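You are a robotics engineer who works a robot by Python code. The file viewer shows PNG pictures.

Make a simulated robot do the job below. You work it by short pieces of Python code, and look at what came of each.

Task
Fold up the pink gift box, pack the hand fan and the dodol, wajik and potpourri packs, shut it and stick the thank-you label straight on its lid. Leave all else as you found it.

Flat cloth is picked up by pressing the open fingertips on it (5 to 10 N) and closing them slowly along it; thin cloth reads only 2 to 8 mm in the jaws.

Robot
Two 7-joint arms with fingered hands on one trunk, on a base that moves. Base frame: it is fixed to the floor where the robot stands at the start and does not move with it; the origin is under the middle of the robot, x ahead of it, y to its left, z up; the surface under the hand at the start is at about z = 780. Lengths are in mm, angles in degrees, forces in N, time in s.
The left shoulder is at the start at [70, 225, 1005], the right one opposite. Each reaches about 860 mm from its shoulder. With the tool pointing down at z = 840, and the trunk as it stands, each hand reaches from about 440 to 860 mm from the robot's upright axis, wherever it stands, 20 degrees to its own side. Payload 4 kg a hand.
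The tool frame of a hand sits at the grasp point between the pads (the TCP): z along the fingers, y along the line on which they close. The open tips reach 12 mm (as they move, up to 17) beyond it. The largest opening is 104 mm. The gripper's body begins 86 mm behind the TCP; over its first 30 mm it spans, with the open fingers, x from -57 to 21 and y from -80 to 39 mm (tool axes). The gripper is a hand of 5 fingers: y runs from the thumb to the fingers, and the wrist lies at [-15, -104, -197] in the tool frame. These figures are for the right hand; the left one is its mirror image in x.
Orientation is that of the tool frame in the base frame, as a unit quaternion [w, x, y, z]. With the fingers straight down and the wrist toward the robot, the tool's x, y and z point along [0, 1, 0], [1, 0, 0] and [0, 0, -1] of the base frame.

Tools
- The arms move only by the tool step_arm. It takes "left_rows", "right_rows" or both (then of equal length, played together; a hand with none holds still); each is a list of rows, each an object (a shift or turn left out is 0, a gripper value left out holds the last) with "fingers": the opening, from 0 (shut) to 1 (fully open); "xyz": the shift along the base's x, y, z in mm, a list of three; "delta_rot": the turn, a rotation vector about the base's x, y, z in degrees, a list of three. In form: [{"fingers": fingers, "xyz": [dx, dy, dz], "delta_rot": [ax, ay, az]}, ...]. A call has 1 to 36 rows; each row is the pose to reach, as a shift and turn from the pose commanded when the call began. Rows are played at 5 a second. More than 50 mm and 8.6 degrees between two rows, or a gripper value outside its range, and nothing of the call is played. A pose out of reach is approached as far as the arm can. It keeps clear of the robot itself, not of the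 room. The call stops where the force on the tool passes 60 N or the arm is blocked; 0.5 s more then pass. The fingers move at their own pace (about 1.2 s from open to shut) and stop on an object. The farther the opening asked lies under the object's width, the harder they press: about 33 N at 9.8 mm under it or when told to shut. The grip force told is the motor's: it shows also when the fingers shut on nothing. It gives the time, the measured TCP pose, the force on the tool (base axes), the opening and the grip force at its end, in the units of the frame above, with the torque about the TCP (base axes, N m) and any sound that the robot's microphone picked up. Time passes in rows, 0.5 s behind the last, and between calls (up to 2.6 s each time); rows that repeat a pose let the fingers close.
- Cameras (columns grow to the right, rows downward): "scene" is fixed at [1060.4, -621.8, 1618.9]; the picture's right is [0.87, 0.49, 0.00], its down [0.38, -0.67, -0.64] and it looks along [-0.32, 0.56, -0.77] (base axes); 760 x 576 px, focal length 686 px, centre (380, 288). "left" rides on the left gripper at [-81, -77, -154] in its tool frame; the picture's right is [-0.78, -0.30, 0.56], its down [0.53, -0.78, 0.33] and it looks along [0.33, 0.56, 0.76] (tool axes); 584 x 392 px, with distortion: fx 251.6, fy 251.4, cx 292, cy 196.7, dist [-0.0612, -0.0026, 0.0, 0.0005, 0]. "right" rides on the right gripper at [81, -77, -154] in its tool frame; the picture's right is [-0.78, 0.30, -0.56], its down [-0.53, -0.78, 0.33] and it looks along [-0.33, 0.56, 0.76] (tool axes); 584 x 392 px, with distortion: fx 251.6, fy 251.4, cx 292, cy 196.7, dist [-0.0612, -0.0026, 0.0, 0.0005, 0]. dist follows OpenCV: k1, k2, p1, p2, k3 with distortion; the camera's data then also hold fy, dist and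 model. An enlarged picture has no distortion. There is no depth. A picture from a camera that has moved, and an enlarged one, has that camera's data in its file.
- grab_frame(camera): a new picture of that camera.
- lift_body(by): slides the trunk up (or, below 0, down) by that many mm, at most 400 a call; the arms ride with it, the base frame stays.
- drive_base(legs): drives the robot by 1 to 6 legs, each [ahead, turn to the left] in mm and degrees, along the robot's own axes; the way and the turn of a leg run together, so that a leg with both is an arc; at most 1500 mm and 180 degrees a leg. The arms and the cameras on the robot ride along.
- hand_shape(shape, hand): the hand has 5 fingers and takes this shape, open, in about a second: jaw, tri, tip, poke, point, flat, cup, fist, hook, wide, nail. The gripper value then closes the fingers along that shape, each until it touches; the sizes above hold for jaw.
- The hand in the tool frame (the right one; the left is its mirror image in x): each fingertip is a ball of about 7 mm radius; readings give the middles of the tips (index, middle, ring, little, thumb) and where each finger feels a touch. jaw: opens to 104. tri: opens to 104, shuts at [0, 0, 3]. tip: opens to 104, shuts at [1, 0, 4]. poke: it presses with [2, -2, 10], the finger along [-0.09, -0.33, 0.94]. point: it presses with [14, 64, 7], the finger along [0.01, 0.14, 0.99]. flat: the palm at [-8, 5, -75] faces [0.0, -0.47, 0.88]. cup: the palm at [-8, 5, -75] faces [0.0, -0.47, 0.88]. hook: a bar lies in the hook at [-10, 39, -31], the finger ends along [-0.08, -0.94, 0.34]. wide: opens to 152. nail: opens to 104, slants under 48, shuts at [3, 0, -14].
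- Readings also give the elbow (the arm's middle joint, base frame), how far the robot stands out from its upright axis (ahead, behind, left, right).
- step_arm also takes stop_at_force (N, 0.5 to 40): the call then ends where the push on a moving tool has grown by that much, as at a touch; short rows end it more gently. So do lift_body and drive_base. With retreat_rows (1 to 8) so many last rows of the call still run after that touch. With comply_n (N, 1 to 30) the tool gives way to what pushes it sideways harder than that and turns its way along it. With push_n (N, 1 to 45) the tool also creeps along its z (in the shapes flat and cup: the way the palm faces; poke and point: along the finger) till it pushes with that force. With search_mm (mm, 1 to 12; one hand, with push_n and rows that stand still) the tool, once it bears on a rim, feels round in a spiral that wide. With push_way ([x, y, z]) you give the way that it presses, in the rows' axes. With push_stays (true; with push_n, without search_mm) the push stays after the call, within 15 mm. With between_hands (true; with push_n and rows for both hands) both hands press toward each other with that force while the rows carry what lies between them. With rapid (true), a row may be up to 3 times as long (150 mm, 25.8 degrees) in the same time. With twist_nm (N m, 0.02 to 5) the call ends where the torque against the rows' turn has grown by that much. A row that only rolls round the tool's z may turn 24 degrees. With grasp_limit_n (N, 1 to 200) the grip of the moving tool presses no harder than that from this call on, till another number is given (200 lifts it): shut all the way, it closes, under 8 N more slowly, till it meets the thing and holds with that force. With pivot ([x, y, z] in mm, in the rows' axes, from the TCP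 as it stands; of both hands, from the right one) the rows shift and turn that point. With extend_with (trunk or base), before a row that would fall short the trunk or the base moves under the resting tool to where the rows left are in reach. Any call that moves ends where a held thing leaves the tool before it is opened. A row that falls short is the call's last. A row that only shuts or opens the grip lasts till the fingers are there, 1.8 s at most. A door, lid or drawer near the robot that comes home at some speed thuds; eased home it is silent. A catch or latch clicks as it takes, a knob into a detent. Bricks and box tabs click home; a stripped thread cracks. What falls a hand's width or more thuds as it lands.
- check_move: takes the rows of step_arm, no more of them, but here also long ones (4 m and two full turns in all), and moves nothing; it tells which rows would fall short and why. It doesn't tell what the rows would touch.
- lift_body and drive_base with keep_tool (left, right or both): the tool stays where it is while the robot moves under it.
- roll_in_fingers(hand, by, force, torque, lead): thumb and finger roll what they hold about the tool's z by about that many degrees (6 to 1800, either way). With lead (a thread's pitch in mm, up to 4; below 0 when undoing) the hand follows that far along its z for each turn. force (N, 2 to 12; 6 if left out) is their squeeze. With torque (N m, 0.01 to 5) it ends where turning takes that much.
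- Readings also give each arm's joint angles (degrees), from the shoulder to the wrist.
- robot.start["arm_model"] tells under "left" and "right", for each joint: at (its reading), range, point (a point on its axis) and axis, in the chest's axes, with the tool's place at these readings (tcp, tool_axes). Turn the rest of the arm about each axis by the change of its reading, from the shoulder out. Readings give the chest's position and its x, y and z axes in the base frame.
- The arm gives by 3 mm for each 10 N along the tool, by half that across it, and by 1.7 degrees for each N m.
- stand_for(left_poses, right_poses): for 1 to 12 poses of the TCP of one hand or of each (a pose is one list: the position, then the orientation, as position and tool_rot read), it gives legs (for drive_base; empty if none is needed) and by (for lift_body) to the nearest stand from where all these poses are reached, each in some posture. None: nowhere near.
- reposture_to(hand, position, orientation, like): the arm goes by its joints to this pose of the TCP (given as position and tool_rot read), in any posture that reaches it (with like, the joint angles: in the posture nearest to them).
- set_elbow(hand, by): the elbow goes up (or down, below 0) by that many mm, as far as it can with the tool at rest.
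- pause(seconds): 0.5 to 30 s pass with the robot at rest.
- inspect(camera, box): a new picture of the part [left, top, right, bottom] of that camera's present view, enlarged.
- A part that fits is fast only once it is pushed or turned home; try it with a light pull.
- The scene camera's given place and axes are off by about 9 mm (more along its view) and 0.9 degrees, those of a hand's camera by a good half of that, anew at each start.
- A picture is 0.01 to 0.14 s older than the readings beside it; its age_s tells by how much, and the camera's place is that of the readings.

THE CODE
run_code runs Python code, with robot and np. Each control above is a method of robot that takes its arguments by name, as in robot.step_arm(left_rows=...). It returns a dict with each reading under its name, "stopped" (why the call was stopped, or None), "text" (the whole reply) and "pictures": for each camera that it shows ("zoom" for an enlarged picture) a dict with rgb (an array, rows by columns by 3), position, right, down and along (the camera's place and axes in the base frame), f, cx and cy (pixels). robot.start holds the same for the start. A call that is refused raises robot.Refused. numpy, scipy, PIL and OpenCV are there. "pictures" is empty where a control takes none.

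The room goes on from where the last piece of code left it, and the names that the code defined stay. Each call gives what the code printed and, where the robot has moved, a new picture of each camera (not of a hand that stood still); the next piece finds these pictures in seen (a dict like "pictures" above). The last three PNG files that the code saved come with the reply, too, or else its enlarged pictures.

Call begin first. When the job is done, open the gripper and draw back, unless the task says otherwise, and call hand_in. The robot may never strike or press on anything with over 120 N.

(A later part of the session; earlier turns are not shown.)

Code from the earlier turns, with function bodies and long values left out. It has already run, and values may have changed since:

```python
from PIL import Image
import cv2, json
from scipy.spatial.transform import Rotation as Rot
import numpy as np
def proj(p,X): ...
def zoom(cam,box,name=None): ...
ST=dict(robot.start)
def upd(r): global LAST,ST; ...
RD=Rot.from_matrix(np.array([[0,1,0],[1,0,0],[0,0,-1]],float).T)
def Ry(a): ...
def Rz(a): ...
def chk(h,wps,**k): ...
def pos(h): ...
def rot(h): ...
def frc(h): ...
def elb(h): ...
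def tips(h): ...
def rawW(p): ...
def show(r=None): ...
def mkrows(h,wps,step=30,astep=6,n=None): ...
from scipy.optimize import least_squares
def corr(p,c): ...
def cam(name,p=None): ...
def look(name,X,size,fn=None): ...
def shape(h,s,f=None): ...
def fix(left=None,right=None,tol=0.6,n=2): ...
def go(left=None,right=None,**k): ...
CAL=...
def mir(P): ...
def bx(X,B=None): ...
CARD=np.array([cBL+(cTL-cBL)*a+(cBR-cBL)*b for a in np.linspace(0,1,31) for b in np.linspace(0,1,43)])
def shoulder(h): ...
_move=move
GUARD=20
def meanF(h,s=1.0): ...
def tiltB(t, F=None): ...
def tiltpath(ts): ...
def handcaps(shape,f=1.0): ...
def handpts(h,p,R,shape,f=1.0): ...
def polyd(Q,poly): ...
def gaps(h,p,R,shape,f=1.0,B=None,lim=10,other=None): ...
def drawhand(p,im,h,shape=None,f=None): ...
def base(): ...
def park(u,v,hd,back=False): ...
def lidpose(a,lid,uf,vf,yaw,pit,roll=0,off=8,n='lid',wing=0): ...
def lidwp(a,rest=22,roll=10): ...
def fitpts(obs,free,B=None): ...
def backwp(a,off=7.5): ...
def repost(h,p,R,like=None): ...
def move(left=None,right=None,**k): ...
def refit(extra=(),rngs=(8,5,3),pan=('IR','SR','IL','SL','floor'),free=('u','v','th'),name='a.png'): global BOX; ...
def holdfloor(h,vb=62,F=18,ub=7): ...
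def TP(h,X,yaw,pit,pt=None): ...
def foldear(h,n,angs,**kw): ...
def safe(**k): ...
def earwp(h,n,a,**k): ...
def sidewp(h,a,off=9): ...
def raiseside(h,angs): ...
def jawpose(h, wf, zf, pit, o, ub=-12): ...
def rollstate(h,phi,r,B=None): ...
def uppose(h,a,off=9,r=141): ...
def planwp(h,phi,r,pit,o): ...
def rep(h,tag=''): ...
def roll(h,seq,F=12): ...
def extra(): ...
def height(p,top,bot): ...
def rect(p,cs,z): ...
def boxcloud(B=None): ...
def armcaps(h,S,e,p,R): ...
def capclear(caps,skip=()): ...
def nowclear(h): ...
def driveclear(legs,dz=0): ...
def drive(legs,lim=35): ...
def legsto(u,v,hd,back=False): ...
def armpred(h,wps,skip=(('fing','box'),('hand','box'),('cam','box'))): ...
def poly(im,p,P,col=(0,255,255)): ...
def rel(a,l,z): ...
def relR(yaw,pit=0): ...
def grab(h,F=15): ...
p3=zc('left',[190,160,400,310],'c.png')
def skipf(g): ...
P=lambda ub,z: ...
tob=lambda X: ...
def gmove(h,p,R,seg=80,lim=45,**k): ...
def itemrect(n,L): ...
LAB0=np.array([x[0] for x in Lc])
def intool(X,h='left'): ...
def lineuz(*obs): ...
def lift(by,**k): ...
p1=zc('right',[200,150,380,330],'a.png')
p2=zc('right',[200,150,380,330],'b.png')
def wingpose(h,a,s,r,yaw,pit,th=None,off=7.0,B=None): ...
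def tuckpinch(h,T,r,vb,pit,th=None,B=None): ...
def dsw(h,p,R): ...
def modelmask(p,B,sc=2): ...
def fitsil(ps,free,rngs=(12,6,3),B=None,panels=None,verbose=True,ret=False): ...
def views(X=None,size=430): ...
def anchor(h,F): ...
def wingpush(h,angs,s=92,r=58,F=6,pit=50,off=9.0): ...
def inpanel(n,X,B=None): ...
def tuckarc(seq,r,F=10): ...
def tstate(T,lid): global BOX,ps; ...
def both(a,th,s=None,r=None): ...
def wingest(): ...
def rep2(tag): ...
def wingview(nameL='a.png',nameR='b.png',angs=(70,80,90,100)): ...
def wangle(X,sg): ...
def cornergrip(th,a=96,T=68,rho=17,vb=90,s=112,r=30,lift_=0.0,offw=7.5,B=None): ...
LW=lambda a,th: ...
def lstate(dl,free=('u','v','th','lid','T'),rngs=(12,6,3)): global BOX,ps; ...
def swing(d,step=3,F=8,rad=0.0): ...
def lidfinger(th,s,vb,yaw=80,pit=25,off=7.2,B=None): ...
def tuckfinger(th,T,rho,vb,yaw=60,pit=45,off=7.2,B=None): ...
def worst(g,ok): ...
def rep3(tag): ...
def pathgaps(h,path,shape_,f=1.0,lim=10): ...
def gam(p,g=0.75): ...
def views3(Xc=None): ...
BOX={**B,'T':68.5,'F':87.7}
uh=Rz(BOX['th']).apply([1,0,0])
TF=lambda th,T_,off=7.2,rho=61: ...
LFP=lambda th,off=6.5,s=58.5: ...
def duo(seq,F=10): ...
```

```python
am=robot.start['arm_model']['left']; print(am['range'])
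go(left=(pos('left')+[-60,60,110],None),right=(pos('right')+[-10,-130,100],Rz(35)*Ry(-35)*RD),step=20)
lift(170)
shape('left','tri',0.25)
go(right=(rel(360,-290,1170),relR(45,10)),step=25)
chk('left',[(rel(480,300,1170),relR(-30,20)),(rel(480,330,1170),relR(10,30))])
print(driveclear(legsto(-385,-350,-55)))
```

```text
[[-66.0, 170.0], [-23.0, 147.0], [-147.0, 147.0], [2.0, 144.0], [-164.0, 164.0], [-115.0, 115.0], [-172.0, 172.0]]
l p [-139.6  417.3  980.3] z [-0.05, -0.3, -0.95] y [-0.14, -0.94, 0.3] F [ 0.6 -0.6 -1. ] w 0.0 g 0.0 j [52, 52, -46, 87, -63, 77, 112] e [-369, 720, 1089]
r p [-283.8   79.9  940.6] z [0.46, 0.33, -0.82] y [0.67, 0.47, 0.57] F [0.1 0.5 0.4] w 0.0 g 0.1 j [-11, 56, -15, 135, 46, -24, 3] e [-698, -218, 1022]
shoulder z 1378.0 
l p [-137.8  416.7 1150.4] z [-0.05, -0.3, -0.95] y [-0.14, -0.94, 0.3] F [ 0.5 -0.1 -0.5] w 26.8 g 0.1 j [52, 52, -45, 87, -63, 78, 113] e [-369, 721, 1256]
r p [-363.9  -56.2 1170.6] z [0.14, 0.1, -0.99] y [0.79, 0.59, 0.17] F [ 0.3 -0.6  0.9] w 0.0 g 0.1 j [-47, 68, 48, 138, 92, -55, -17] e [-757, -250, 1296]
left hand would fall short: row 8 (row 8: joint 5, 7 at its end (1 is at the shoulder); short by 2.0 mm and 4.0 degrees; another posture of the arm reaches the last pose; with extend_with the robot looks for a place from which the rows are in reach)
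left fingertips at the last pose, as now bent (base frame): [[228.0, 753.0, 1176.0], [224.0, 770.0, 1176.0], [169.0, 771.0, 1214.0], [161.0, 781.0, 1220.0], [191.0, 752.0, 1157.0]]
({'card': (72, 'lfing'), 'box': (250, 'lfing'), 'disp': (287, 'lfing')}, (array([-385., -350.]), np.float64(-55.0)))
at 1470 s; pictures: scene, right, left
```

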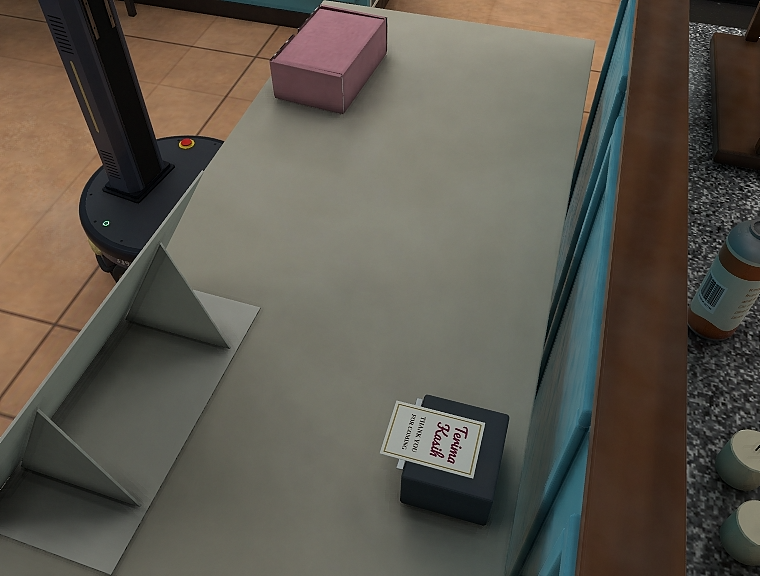

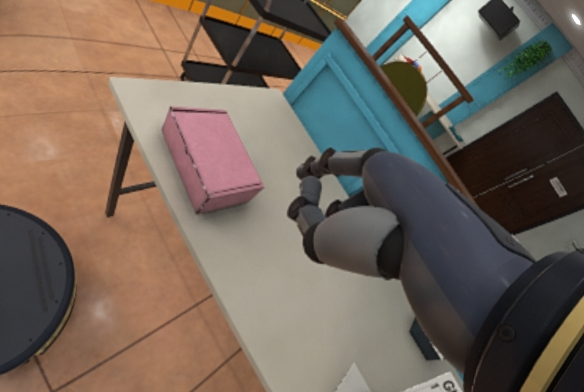

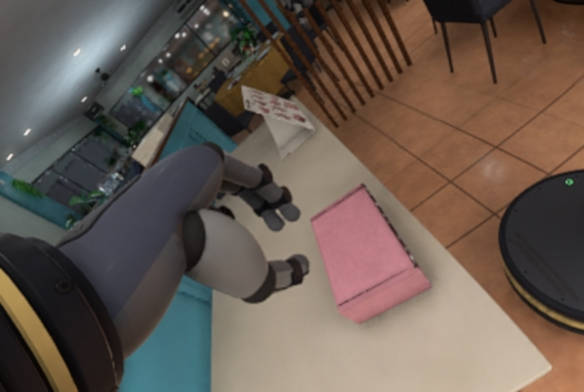

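```python
AM={h:{k:np.array(v,float) if k!='slides' else v for k,v in robot.start['arm_model'][h].items()} for h in('left','right')}
def afk(h,q):
    m=AM[h]; R=np.eye(3); t=np.zeros(3); J=[]
    for i in range(7):
        J.append(R@m['point'][i]+t)
        Q=Rot.from_rotvec(m['axis'][i]*np.radians(q[i]-m['at'][i])).as_matrix(); t=R@(m['point'][i]-Q@m['point'][i])+t; R=R@Q
    return R@m['tcp']+t,R@m['tool_axes'].T,J
def tochest(b,zc,p,R):
    Q=Rz(-b[2]); return Q.apply(np.array(p)-[b[0],b[1],zc]),(Q*R).as_matrix()
def chestz(): return LAST['chest position'][2]
q=ST['left_joint angles']; p_,R_m,J=afk('left',q); pc,Rc=tochest(base(),chestz(),pos('left'),rot('left')); print(p_,pc,np.round(R_m-Rc,2).tolist())
print([np.round(j) for j in J],tochest(base(),chestz(),elb('left'),RD)[0],chestz(),shoulder('left'))
def aik(h,b,zc,p,R,q0,w=0.02,qref=None):
    pc,Rc=tochest(b,zc,p,R); lo,hi=AM[h]['range'].T; qref=np.array(q0,float) if qref is None else qref
    def f(q):
        a,M,_=afk(h,q); return np.r_[a-pc,Rot.from_matrix(M@Rc.T).as_rotvec()*200,(q-qref)*w]
    s=least_squares(f,np.clip(q0,lo+3,hi-3),bounds=(lo+2,hi-2)); J=afk(h,s.x)[2]
    return s.x,np.linalg.norm(s.fun[:6]),Rz(b[2]).apply(J[3])+[b[0],b[1],zc]
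```

```text
[ 516.   209.3 -228.8] [ 516.   211.3 -227.9] [[-0.0, -0.01, -0.0], [-0.01, 0.0, -0.0], [-0.0, 0.0, 0.0]]
[array([ 70., 155.,   0.]), array([ 70., 225.,   0.]), array([117., 303., -38.]), array([ 246.,  477., -122.]), array([ 344.,  453., -112.]), array([533., 369., -73.]), array([ 533.,  324., -105.])] [ 243.7  478.9 -122.5] 1378.3 [-577.9  495.6 1378.3]
at 1470 s; pictures: none, as the robot has not moved
```

```python
import inspect as _ins
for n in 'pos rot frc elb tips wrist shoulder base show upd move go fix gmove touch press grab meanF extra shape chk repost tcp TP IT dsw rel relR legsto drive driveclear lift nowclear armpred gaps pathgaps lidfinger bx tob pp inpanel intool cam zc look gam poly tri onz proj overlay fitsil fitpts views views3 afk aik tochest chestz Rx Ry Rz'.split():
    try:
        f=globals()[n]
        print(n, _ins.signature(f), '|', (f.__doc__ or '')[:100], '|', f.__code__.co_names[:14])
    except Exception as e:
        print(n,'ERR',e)
print(BOX); print(LAB0); print(RD)
show()
```

```text
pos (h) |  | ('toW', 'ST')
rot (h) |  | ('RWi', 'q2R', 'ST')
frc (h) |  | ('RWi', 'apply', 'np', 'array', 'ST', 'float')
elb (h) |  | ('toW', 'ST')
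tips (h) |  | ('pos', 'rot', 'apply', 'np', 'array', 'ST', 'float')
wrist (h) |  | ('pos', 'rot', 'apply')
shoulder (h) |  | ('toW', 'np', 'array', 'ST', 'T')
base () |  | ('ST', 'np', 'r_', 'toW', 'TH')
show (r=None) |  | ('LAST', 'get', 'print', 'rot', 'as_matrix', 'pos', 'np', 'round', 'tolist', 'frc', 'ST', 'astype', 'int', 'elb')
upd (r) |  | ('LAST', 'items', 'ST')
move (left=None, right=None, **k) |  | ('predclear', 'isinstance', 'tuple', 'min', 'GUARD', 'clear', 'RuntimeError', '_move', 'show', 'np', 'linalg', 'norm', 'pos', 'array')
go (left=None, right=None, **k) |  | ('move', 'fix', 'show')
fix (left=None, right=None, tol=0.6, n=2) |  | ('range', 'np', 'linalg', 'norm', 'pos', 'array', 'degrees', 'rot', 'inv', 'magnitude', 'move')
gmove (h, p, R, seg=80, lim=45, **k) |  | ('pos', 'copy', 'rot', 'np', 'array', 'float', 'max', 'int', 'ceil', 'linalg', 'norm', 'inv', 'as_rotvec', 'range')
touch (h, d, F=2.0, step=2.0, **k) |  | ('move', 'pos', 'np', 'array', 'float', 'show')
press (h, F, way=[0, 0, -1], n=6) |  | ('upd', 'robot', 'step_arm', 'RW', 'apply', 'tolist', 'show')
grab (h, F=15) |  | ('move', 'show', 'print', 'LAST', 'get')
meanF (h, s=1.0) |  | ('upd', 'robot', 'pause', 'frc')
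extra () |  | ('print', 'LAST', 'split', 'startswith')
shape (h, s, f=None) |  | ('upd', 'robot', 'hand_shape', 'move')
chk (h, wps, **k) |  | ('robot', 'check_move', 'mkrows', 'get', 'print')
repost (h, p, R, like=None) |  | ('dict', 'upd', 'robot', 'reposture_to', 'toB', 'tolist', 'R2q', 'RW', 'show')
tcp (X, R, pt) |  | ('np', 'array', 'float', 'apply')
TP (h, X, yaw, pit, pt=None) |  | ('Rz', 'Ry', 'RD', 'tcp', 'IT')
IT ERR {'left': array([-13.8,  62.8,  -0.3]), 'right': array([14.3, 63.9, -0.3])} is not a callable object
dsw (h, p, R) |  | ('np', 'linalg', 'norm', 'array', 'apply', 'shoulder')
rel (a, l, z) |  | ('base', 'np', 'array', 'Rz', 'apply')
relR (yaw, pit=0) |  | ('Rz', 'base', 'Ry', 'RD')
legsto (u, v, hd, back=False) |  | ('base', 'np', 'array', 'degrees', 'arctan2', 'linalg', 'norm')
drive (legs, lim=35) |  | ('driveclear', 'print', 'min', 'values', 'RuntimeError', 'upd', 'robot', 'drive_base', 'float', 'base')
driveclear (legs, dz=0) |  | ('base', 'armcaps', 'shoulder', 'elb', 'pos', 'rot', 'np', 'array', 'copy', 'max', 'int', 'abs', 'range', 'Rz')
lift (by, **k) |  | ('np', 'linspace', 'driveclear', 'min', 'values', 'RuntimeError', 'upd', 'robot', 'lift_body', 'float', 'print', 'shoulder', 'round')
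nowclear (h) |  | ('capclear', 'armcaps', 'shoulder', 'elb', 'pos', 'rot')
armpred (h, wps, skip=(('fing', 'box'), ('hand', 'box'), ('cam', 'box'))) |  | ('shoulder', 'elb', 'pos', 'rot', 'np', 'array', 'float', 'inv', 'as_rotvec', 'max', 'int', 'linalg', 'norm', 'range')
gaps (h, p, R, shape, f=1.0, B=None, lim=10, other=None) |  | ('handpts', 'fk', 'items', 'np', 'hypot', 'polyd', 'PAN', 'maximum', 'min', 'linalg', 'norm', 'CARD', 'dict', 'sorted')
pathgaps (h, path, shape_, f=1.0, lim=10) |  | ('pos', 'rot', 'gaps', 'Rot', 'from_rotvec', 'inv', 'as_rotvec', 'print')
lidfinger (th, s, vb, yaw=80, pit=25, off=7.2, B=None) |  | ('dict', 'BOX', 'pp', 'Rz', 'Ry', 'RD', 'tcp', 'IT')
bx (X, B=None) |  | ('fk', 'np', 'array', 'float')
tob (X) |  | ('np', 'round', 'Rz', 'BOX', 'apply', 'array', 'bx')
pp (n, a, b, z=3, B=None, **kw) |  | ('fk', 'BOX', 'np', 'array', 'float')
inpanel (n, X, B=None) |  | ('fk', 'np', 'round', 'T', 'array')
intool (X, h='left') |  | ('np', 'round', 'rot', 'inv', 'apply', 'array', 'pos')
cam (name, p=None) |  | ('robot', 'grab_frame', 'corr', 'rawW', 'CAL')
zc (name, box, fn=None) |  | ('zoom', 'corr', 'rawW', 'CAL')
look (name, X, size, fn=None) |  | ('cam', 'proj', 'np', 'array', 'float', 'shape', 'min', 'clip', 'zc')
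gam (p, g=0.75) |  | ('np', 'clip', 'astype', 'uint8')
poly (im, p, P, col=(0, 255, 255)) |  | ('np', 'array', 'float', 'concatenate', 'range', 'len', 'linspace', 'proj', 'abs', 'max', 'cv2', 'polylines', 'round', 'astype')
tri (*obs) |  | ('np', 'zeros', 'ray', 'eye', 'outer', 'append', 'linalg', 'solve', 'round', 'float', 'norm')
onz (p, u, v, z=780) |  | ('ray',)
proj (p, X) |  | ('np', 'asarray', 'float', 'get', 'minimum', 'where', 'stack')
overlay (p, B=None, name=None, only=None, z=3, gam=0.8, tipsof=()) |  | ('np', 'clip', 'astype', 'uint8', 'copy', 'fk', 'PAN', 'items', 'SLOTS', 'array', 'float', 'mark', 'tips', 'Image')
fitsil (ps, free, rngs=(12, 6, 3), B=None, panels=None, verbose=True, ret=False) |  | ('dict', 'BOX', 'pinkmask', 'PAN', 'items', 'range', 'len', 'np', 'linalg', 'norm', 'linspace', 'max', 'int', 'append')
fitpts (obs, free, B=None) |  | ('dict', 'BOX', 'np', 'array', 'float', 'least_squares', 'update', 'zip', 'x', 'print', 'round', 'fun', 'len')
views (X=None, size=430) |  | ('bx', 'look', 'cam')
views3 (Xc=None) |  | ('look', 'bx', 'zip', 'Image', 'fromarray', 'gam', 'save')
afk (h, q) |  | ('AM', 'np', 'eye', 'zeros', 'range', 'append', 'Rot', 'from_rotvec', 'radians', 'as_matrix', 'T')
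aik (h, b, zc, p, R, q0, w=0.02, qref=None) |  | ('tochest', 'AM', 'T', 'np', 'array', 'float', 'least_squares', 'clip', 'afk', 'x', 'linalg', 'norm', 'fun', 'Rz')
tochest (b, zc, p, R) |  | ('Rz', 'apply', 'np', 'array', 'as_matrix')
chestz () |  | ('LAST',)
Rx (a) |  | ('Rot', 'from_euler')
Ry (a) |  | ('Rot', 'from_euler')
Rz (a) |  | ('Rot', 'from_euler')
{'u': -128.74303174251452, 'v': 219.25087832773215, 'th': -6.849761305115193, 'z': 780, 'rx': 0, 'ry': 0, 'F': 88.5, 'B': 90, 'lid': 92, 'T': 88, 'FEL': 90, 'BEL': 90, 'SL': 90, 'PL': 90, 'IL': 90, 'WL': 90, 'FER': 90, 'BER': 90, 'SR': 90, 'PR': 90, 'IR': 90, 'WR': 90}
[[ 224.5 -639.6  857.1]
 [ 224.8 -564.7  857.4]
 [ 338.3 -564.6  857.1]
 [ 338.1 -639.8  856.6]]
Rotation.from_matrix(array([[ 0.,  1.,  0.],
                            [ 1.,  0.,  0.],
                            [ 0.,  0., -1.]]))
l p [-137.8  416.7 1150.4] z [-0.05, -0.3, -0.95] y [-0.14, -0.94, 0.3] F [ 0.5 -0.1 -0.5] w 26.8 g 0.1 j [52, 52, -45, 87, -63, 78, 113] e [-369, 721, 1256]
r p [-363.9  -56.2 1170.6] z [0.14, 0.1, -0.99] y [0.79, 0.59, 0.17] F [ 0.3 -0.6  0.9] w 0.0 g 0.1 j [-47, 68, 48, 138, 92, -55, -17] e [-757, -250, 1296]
at 1470 s; pictures: none, as the robot has not moved
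```

```python
from PIL import Image
ps=cam('scene'); Image.fromarray(gam(ps)).save('a.png')
pz=look('scene',[280,-600,850],300); Image.fromarray(gam(pz)).save('b.png')
pl=cam('left'); Image.fromarray(gam(pl)).save('c.png')
print(base(), chestz())
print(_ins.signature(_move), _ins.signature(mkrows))
print(CARD)
print(LAST['text'])
```

```text
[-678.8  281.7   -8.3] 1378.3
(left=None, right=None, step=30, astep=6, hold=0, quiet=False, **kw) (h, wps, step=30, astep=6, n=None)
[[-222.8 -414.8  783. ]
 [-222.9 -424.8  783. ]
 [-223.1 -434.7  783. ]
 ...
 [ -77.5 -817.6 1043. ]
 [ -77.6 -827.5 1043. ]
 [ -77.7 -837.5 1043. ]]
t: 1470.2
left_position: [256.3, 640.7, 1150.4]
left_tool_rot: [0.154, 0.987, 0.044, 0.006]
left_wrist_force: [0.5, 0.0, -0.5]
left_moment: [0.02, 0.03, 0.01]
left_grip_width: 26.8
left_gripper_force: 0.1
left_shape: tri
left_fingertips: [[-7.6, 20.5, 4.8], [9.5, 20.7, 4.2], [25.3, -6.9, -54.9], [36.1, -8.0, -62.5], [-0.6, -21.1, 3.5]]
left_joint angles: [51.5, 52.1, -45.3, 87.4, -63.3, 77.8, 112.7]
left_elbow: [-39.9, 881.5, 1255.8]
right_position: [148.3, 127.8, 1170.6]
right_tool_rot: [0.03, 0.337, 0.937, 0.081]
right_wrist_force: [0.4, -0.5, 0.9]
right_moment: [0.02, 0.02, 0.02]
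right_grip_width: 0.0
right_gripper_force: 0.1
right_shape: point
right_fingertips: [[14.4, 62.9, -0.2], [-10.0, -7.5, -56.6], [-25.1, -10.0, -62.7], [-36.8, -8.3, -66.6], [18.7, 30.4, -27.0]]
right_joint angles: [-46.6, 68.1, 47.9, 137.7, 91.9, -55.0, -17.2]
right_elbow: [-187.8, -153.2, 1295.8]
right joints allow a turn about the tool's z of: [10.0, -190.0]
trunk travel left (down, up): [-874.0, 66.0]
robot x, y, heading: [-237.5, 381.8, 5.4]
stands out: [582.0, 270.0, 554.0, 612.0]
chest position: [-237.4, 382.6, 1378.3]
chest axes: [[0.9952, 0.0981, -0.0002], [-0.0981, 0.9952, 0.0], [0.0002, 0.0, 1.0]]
at 1470 s; pictures: a.png, b.png, c.png
```

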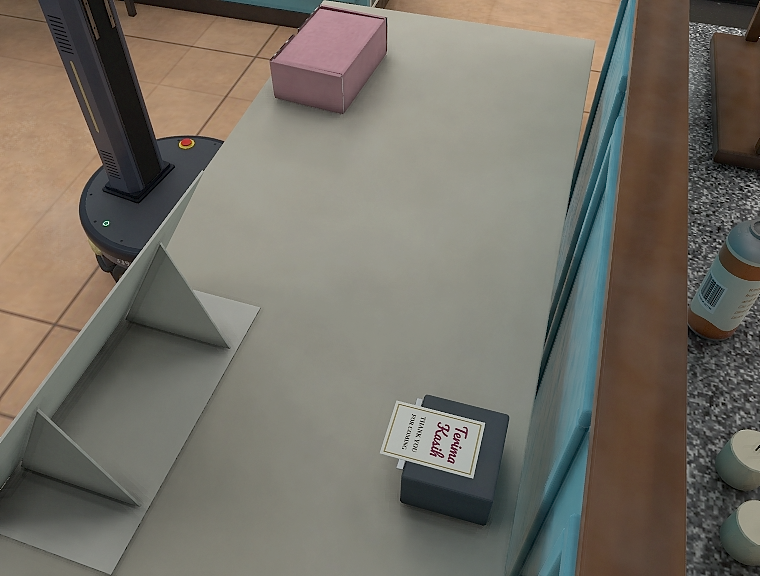

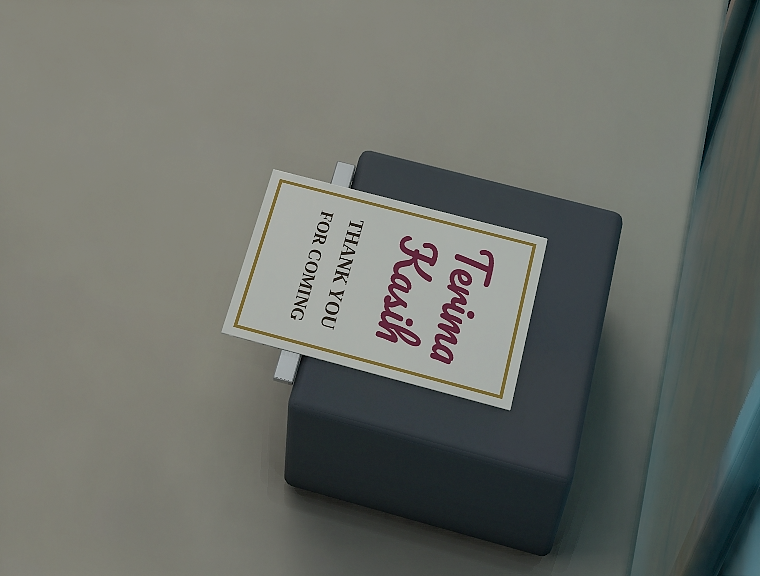

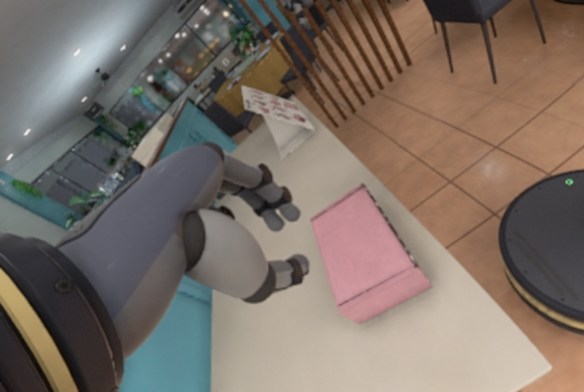

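```python
def RR(yaw,pit): return Rz(yaw)*Ry(-pit)*RD
print(AM['left'].keys() if isinstance(AM['left'],dict) else type(AM['left']))
rng=np.random.default_rng(0)
lo=np.array([-66,-23,-147,2,-164,-115,-172]);hi=np.array([170,147,147,144,164,115,172])
def sols(h,b,zc,p,R,n=14):
    out=[]
    for i in range(n):
        q0=lo+(hi-lo)*(0.15+0.7*rng.random(7))
        q,e,el=aik(h,np.array(b,float),zc,np.array(p,float),R,q0)
        if np.max(np.abs(e))<2: out.append((np.round(q).astype(int).tolist(),np.round(el).astype(int).tolist(),int(np.min(np.minimum(q-lo,hi-q)))))
    return sorted(out,key=lambda o:-o[2])
for b,zc,yaw in [((-385,-350,-55),1200,0),((-385,-350,-55),1200,-20),((-385,-350,-55),1120,-20)]:
    print(b,zc,yaw)
    for s in sols('left',b,zc,[235,-602,857],RR(yaw,65))[:7]: print('  ',s)
for b,zc,yaw in [((-760,100,-8),1200,-6),((-760,100,-8),1200,-26)]:
    print(b,zc,yaw)
    for s in sols('left',b,zc,[-175,204,900],RR(yaw,70))[:7]: print('  ',s)
```

```text
dict_keys(['at', 'range', 'point', 'axis', 'slides', 'tcp', 'tool_axes'])
(-385, -350, -55) 1200 0
   ([4, 1, -8, 85, -102, -64, 97], [-131, -312, 873], 24)
   ([4, -2, -3, 85, -107, -60, 99], [-148, -322, 873], 20)
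   ([20, 29, -51, 85, -66, -97, 101], [27, -288, 928], 17)
   ([4, -9, 4, 85, -115, -54, 101], [-175, -341, 876], 14)
   ([29, 34, -65, 85, -56, -105, 105], [60, -300, 955], 10)
   ([41, 36, -83, 85, 138, 113, -67], [91, -324, 991], 2)
   ([7, -21, 19, 85, 44, 43, -68], [-221, -387, 894], 2)
(-385, -350, -55) 1200 -20
   ([-2, 21, -18, 94, 92, 56, -76], [-63, -219, 890], 44)
   ([30, 47, -75, 94, -56, -93, 116], [97, -248, 995], 22)
   ([49, 48, -102, 94, -43, -103, 125], [128, -290, 1040], 11)
   ([-3, -11, 16, 94, 43, 23, -55], [-208, -315, 875], 11)
   ([-2, -13, 17, 94, 39, 22, -52], [-212, -321, 876], 10)
   ([-2, -14, 19, 94, 35, 21, -49], [-217, -326, 878], 9)
   ([1, -21, 27, 94, 7, 18, -27], [-237, -360, 889], 2)
(-385, -350, -55) 1120 -20
   ([7, 39, -34, 108, -66, -73, 94], [31, -201, 862], 35)
   ([0, 29, -21, 108, -73, -61, 89], [-21, -206, 829], 35)
   ([13, 45, -43, 108, -62, -79, 97], [61, -205, 886], 35)
   ([-3, 20, -12, 108, 102, 51, -94], [-71, -221, 807], 35)
   ([-4, 13, -7, 108, 99, 44, -96], [-101, -234, 798], 35)
   ([17, 48, -49, 108, 120, 83, -81], [76, -209, 900], 32)
   ([-4, 6, 0, 108, -86, -36, 83], [-137, -256, 791], 28)
(-760, 100, -8) 1200 -6
   ([30, 44, -78, 103, 106, 73, -63], [-501, 509, 986], 41)
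   ([3, 30, -38, 103, 87, 46, -66], [-608, 463, 910], 41)
   ([20, 41, -63, 103, -80, -65, 115], [-536, 503, 959], 41)
   ([10, 36, -49, 103, -87, -55, 114], [-576, 486, 931], 41)
   ([15, 39, -56, 103, 97, 60, -66], [-555, 496, 945], 41)
   ([34, 45, -82, 103, -73, -76, 118], [-491, 509, 994], 39)
   ([49, 44, -102, 103, -65, -86, 122], [-447, 502, 1031], 28)
(-760, 100, -8) 1200 -26
   ([22, 51, -64, 100, 85, 49, -39], [-535, 543, 997], 43)
   ([3, 40, -35, 100, 65, 31, -31], [-600, 508, 940], 43)
   ([-6, 22, -13, 100, 12, 18, 8], [-654, 432, 891], 43)
   ([0, 35, -27, 100, 54, 26, -25], [-619, 489, 923], 43)
   ([-6, 19, -10, 100, -2, 17, 20], [-660, 416, 886], 41)
   ([-7, 17, -8, 100, -6, 18, 24], [-662, 410, 884], 40)
   ([-7, 16, -7, 100, -13, 18, 29], [-665, 402, 882], 38)
at 1470 s; pictures: none, as the robot has not moved
```

```python
def RU(yaw,pit): return Rz(yaw)*Ry(-pit)*RD*Rz(180)
for b,zc,yaw in [((-385,-350,-55),1330,0),((-385,-350,-55),1250,0),((-385,-350,-55),1250,-15)]:
    print(b,zc,yaw)
    for s in sols('left',b,zc,[231,-602,857],RU(yaw,90),18)[:8]: print('  ',s)
for b,zc,yaw in [((-720,150,-8),1300,-6),((-720,150,-8),1300,-21)]:
    print(b,zc,yaw)
    for s in sols('left',b,zc,[-175,204,900],RU(yaw,70),18)[:8]: print('  ',s)
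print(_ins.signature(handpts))
hp=handpts('left',np.zeros(3),Rot.identity(),'tri',0.25) if True else None
print(type(hp), hp.keys() if isinstance(hp,dict) else np.shape(hp))
```

```text
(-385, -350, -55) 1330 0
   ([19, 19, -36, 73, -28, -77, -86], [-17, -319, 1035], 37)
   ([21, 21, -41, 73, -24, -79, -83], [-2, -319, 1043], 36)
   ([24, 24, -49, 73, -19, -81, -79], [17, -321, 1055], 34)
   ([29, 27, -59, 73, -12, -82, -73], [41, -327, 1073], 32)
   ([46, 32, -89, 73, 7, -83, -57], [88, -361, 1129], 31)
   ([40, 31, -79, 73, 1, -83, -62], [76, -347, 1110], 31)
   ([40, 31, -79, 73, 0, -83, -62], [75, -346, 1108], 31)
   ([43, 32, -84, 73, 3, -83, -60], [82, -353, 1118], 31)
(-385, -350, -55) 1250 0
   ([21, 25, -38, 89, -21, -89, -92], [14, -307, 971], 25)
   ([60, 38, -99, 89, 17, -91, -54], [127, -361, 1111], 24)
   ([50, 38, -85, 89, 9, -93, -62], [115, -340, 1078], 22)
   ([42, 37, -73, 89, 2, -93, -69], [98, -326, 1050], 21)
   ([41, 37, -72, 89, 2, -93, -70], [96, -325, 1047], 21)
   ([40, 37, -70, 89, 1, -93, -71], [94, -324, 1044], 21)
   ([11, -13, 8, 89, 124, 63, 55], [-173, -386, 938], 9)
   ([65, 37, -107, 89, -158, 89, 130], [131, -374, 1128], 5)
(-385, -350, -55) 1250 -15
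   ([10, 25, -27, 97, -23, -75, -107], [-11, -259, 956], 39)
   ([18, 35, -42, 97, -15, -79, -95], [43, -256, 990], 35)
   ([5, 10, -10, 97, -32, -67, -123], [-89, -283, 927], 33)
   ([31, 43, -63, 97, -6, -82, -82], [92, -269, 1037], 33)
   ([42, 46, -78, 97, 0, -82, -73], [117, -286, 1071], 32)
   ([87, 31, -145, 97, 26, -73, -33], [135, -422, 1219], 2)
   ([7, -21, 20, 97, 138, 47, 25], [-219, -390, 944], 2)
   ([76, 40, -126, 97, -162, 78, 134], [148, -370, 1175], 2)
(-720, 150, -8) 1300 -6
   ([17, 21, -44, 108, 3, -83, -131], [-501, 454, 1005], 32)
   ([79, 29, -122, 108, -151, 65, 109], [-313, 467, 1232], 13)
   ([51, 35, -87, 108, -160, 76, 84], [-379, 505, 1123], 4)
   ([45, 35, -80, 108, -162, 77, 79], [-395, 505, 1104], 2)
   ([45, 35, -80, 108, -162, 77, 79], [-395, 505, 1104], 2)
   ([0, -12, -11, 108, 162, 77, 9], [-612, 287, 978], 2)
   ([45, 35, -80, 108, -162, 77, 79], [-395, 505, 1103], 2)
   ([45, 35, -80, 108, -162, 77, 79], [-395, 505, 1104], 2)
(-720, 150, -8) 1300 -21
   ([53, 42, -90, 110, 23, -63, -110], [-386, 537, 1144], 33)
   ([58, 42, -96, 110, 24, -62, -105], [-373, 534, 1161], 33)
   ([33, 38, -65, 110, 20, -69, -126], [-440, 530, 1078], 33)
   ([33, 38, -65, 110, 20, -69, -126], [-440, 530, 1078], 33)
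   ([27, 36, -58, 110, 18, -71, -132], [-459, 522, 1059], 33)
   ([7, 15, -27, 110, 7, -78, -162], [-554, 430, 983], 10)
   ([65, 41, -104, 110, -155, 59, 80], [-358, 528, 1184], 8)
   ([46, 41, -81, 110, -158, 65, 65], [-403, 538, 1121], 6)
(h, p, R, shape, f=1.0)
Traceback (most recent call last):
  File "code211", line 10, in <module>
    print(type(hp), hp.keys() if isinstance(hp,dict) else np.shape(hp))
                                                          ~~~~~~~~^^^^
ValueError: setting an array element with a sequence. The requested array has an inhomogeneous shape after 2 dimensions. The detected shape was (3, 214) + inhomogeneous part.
at 1470 s; pictures: none, as the robot has not moved
```

```python
b=base()
pc=rel(600,300,1100); Rc=RU(b[2]+20,80)
q,e,el=aik('left',b,chestz(),pc,Rc,np.array([35,35,-70,100,5,-80,-90.]),qref=np.array([35,35,-70,100,5,-80,-90.]))
print(np.round(pc),np.round(q),e,np.round(el))
repost('left',pc,Rc,like=[float(x) for x in q])
print(LAST.get('stopped'))
```

```text
[ -42.  492. 1100.] [  46.   49.  -61.  111.   21.  -81. -104.] 0.005548593381809206 [-373.  707. 1228.]
l p [ -40.7  491.8 1100.4] z [0.96, 0.2, -0.18] y [-0.17, -0.04, -0.98] F [-1.2  0.1  0. ] w 26.8 g 0.1 j [47, 49, -61, 111, 22, -81, -105] e [-374, 706, 1227]
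r p [-363.9  -56.1 1170.6] z [0.14, 0.1, -0.99] y [0.79, 0.59, 0.17] F [-0.8 -0.3 -0.1] w 0.0 g 0.0 j [-47, 68, 48, 138, 92, -55, -17] e [-757, -248, 1293]
None
at 1475 s; pictures: scene, left
```

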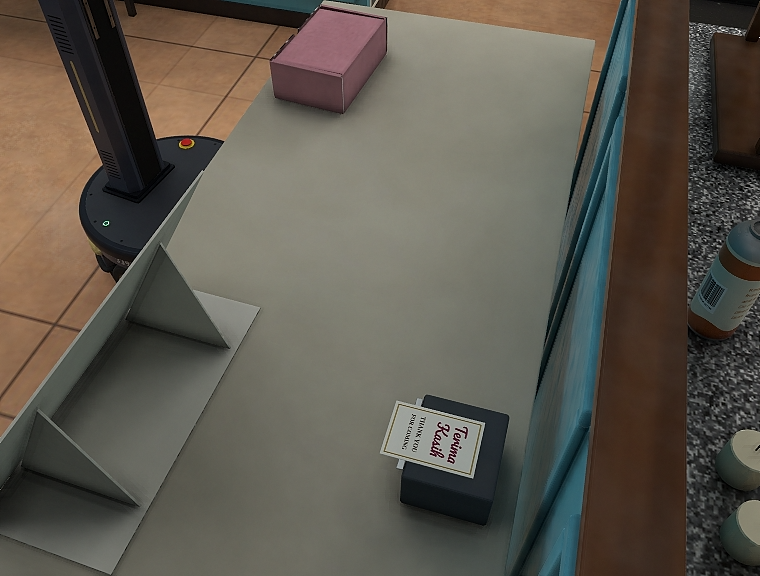

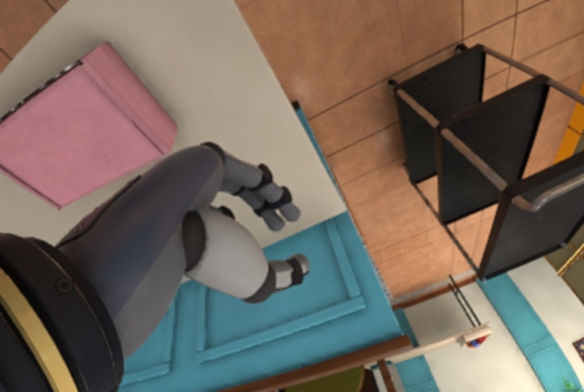

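```python
move(left=(pos('left')+[0,0,50],rot('left')),quiet=True)
lift(50)
legs=legsto(-385,-350,-55); print(legs, driveclear(legs))
show()
```

```text
shoulder z 1430.0 
[[0, np.float64(-56.80060281535483)], [np.float64(696.7142986431655), 0], [0, np.float64(10.060602815354827)]] ({'card': (106, 'lfing'), 'box': (283, 'lfing'), 'disp': (300, 'lfing')}, (array([-385., -350.]), np.float64(-55.0)))
l p [ -39.9  491.6 1198.7] z [0.96, 0.2, -0.18] y [-0.17, -0.04, -0.98] F [-0.   1.2 -0.1] w 26.8 g 0.1 j [51, 50, -58, 114, 27, -86, -107] e [-364, 707, 1294]
r p [-362.9  -55.9 1219.9] z [0.14, 0.1, -0.99] y [0.79, 0.59, 0.17] F [ 0.7 -0.3 -0.6] w 0.0 g 0.0 j [-47, 68, 48, 138, 92, -54, -17] e [-754, -252, 1345]
at 1477 s; pictures: scene, right, left
```

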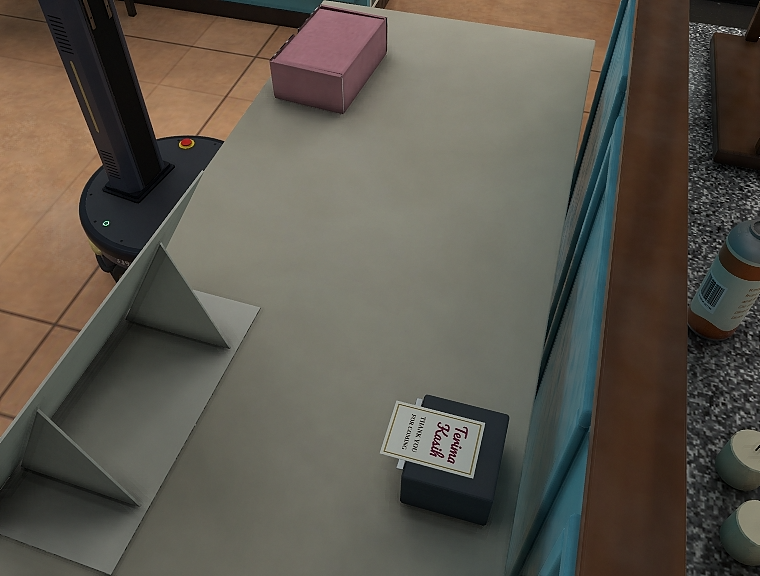

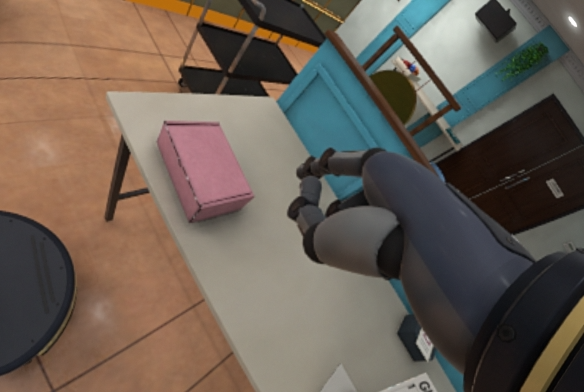

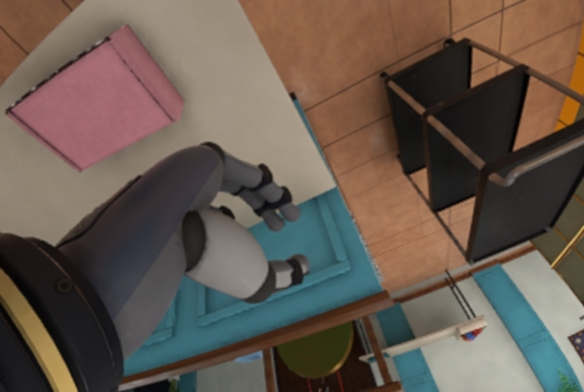

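```python
drive([legs[0],[600,0]])
print(base(),LAST.get('stopped'))
legs=legsto(-385,-350,-55); print(legs, driveclear(legs))
drive(legs); print(base(),LAST.get('stopped')); show()
```

```text
{'card': (106, 'lfing'), 'box': (283, 'lfing'), 'disp': (327, 'lfing')} (array([-426., -262.]), np.float64(-65.1))
base [-427.9 -256.3  -64.5] 
[-427.9 -256.3  -64.5] None
[[0, np.float64(-0.9574901716156745)], [np.float64(103.00647017944515), 0], [0, np.float64(10.417490171615668)]] ({'card': (150, 'lfing'), 'box': (531, 'lua'), 'disp': (303, 'lfing')}, (array([-385., -350.]), np.float64(-55.0)))
{'card': (150, 'lfing'), 'box': (531, 'lua'), 'disp': (303, 'lfing')} (array([-385., -350.]), np.float64(-55.0))
base [-382.9 -350.7  -55.3] 
[-382.9 -350.7  -55.3] None
l p [ 205.5 -676.2 1200.3] z [0.8, -0.57, -0.18] y [-0.15, 0.1, -0.98] F [-0.4 -0.1  0.1] w 26.8 g 0.1 j [51, 50, -58, 114, 27, -87, -107] e [146, -290, 1296]
r p [-415.6 -810.9 1221.2] z [0.17, -0.03, -0.98] y [0.97, -0.18, 0.17] F [-0.7 -0.9 -0.4] w 0.0 g 0.0 j [-47, 68, 48, 138, 92, -55, -17] e [-825, -657, 1345]
at 1486 s; pictures: scene, right, left
```

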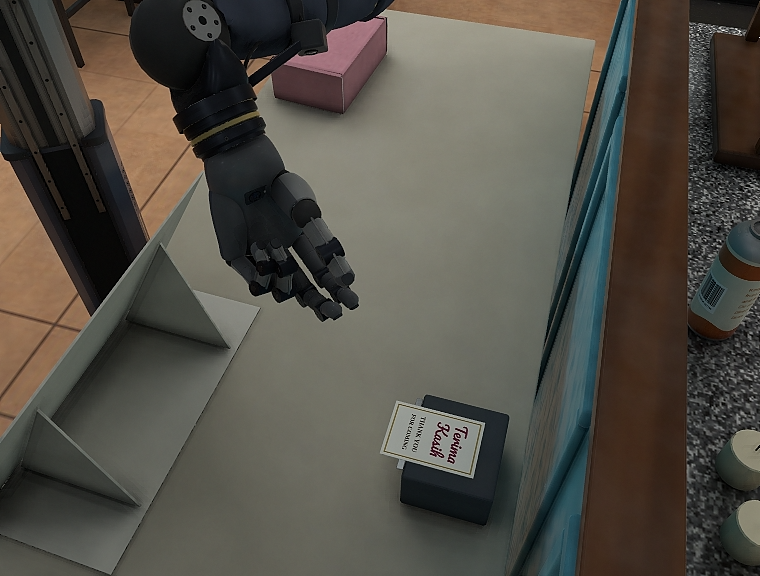

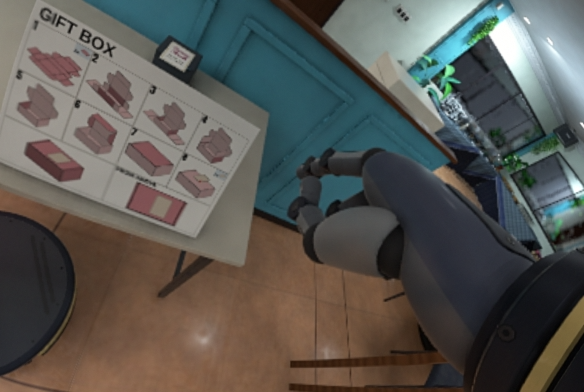

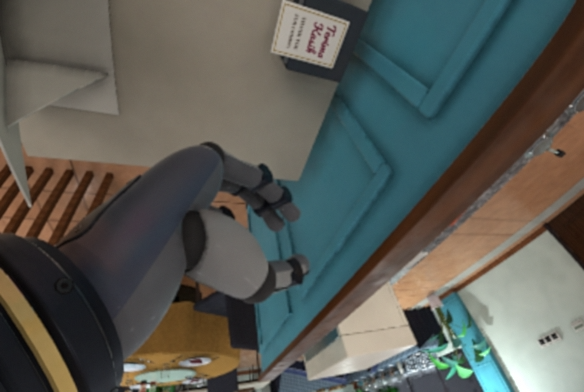

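```python
p1=zc('right',[95,150,225,240]); Image.fromarray(gam(p1)).save('a.png')
p2=zc('right',[5,120,125,200]); Image.fromarray(gam(p2)).save('b.png')
p3=zc('left',[250,0,390,94]); Image.fromarray(gam(p3)).save('c.png')
```

```text
Traceback (most recent call last):
  File "code215", line 1, in <module>
    p1=zc('right',[95,150,225,240]); Image.fromarray(gam(p1)).save('a.png')
TypeError: 'int' object is not callable
at 1486 s; pictures: none, as the robot has not moved
```

```python
import dis
dis.dis(cam)
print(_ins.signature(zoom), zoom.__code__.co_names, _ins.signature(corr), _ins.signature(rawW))
# which of the names I just assigned are used as globals by helpers?
mine={'b','q','e','el','s','lo','hi','rng','hp','pc','Rc','legs','ps','pz','pl','n','f','yaw','zc','sols','RR','RU','time'}
import types
def gl(c):
    o={i.argval for i in dis.get_instructions(c) if i.opname=='LOAD_GLOBAL'}
    for k in c.co_consts:
        if isinstance(k,types.CodeType): o|=gl(k)
    return o
for _n,_f in list(globals().items()):
    if isinstance(_f,types.FunctionType) and _f.__globals__ is globals():
        _u=gl(_f.__code__)&mine
        if _u: print(_n,_u)
```

```text
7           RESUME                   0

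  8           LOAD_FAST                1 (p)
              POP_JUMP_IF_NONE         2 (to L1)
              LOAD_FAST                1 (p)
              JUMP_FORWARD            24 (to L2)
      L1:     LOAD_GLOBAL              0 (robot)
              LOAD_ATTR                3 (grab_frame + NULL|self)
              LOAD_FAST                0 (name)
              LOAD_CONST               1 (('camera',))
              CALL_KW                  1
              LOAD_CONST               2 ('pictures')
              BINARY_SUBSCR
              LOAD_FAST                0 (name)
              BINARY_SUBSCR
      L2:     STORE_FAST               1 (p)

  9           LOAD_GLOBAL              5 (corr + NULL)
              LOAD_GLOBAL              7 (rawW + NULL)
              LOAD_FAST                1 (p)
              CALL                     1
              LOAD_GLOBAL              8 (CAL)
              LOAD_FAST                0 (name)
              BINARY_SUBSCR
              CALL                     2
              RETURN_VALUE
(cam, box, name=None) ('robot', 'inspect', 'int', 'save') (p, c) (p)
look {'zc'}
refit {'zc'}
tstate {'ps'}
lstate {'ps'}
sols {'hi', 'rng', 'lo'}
at 1486 s; pictures: none, as the robot has not moved
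```

```python
_z=zoom('right',[95,150,225,240]); print(type(_z), list(_z.keys()) if isinstance(_z,dict) else None)
def zc(name,box,fn=None):
    return corr(rawW(zoom(name,box,fn)),CAL[name])
p1=zc('right',[95,150,225,240]); Image.fromarray(gam(p1)).save('a.png')
p2=zc('right',[5,120,125,200]); Image.fromarray(gam(p2)).save('b.png')
p3=look('left',LAB0.mean(0),130); im=gam(p3).copy(); poly(im,p3,LAB0); Image.fromarray(im).save('c.png')
print({k:(np.round(v,3) if k!='rgb' else v.shape) for k,v in p3.items() if k in('rgb','position','f','cx','cy','along')})
```

```text
<class 'dict'> ['position', 'right', 'down', 'along', 'f', 'cx', 'cy', 'age_s', 'rgb']
{'position': array([ 143.4, -528.7, 1305.7]), 'along': array([ 0.3, -0.7, -0.7]), 'f': np.float64(1627.1), 'cx': np.float64(190.7), 'cy': np.float64(1252.0), 'rgb': (391, 584, 3)}
at 1486 s; pictures: a.png, b.png, c.png
```

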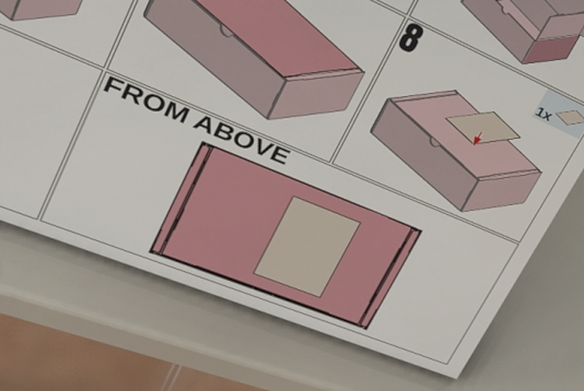

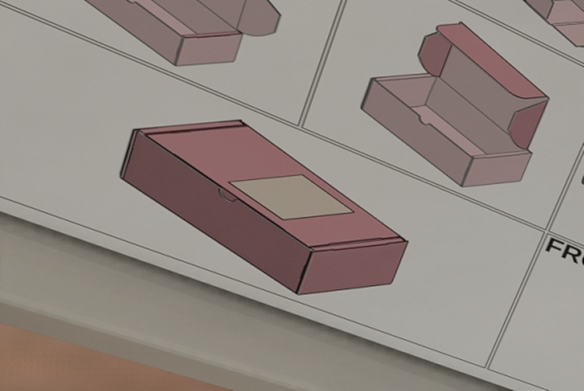

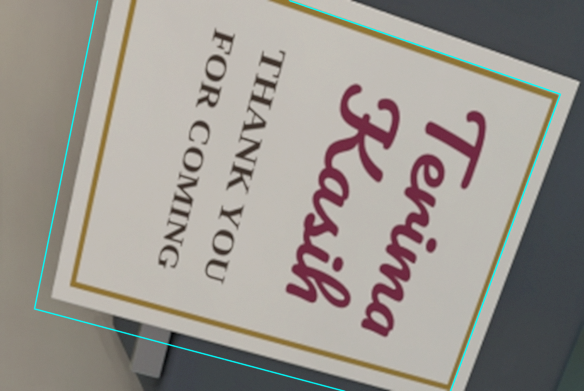

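```python
W1=(np.array([215,-610,1150.]),RU(-15,72))
print(armpred('left',[W1]))
gmove('left',*W1)
lift(-110)
W2=(np.array([195,-602,900.]),RU(-5,75))
W3=(np.array([200,-602,857.]),RU(0,90))
print(armpred('left',[W2]),armpred('left',[W2,W3]))
chk('left',[W2,W3]); show()
```

```text
({'card': (201, 'fing'), 'box': (541, 'ua'), 'disp': (252, 'fing')}, array([ 145., -284., 1296.]), 394)
{'card': (202, 'fing'), 'box': (526, 'ua'), 'disp': (253, 'fing')} [ 137. -285. 1278.]
shoulder z 1320.0 
({'card': (51, 'fa'), 'box': (456, 'ua'), 'disp': (17, 'fing')}, array([ 127., -326., 1158.]), 461) ({'card': (42, 'fa'), 'box': (456, 'ua'), 'disp': (-14, 'fing')}, array([  97., -374., 1132.]), 519)
every row is in reach
left fingertips at the last pose, as now bent (base frame): [[827.0, -261.0, 836.0], [831.0, -277.0, 836.0], [778.0, -306.0, 863.0], [774.0, -319.0, 864.0], [828.0, -268.0, 877.0]]
l p [ 214.8 -609.6 1041.4] z [0.92, -0.24, -0.31] y [-0.29, 0.08, -0.95] F [ 0.7  0.3 -0.3] w 26.8 g 0.1 j [46, 49, -57, 112, 28, -98, -92] e [137, -284, 1170]
r p [-416.2 -811.6 1111.6] z [0.17, -0.03, -0.98] y [0.97, -0.18, 0.17] F [ 0.7 -0.1  0.3] w 0.0 g 0.0 j [-47, 68, 48, 138, 92, -55, -17] e [-824, -655, 1238]
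at 1490 s; pictures: scene, right, left
```

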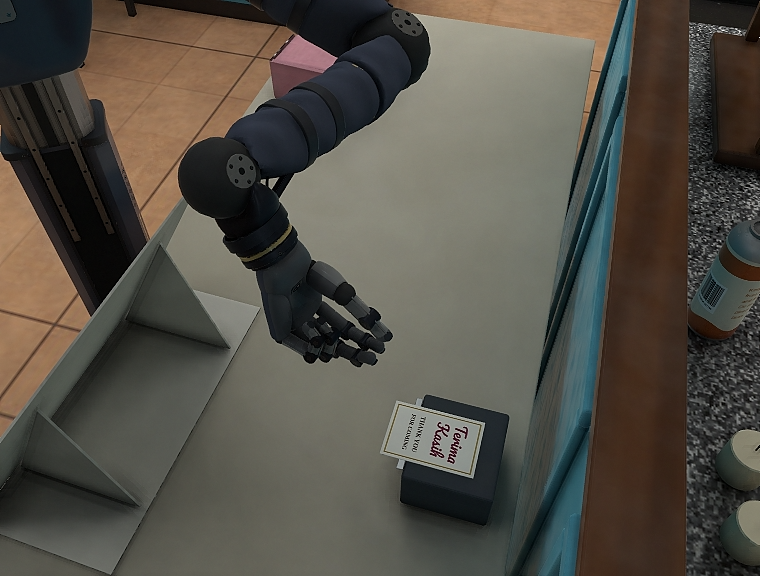

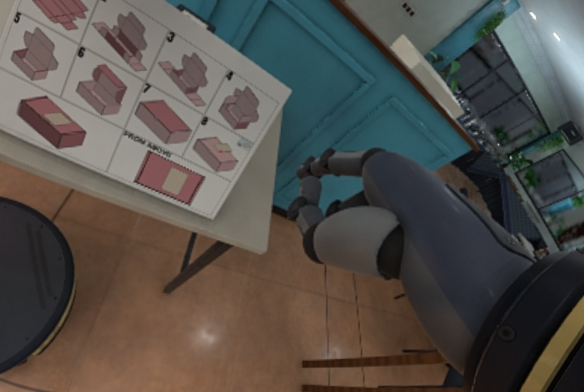

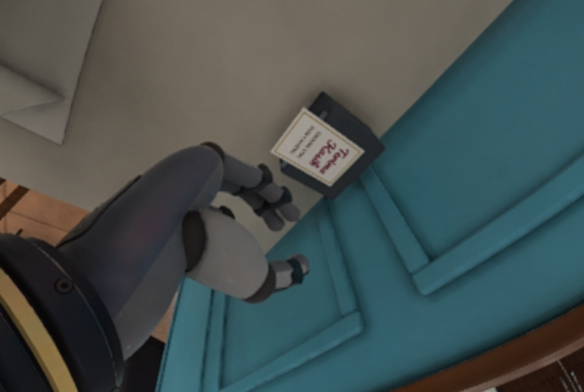

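```python
print(GUARD)
pA=look('left',LAB0.mean(0),190); Image.fromarray(gam(pA)).save('a.png')
gmove('left',*W2,lim=12)
fix(left=W2); show()
pB=look('left',LAB0.mean(0),190); im=gam(pB).copy(); poly(im,pB,LAB0); Image.fromarray(im).save('b.png')
pS=look('scene',[240,-600,860],260); im=gam(pS).copy(); poly(im,pS,LAB0)
for t in tips('left'):
    x,y=proj(pS,t); cv2.circle(im,(int(x),int(y)),3,(255,0,0),-1)
Image.fromarray(im).save('c.png')
```

```text
20
{'card': (49, 'fa'), 'box': (421, 'ua'), 'disp': (17, 'fing')} [  95. -302. 1110.]
l p [ 195.3 -602.   900.4] z [0.96, -0.09, -0.26] y [-0.26, 0.03, -0.97] F [ 0.2  0.4 -0.7] w 26.8 g 0.0 j [36, 39, -64, 96, 12, -90, -78] e [97, -307, 1108]
r p [-416.2 -811.1 1111. ] z [0.17, -0.03, -0.98] y [0.97, -0.18, 0.17] F [-0.4 -0.3  0.2] w 0.0 g 0.0 j [-47, 68, 48, 138, 92, -55, -17] e [-824, -655, 1238]
at 1494 s; pictures: scene, left, a.png, b.png, c.png
```

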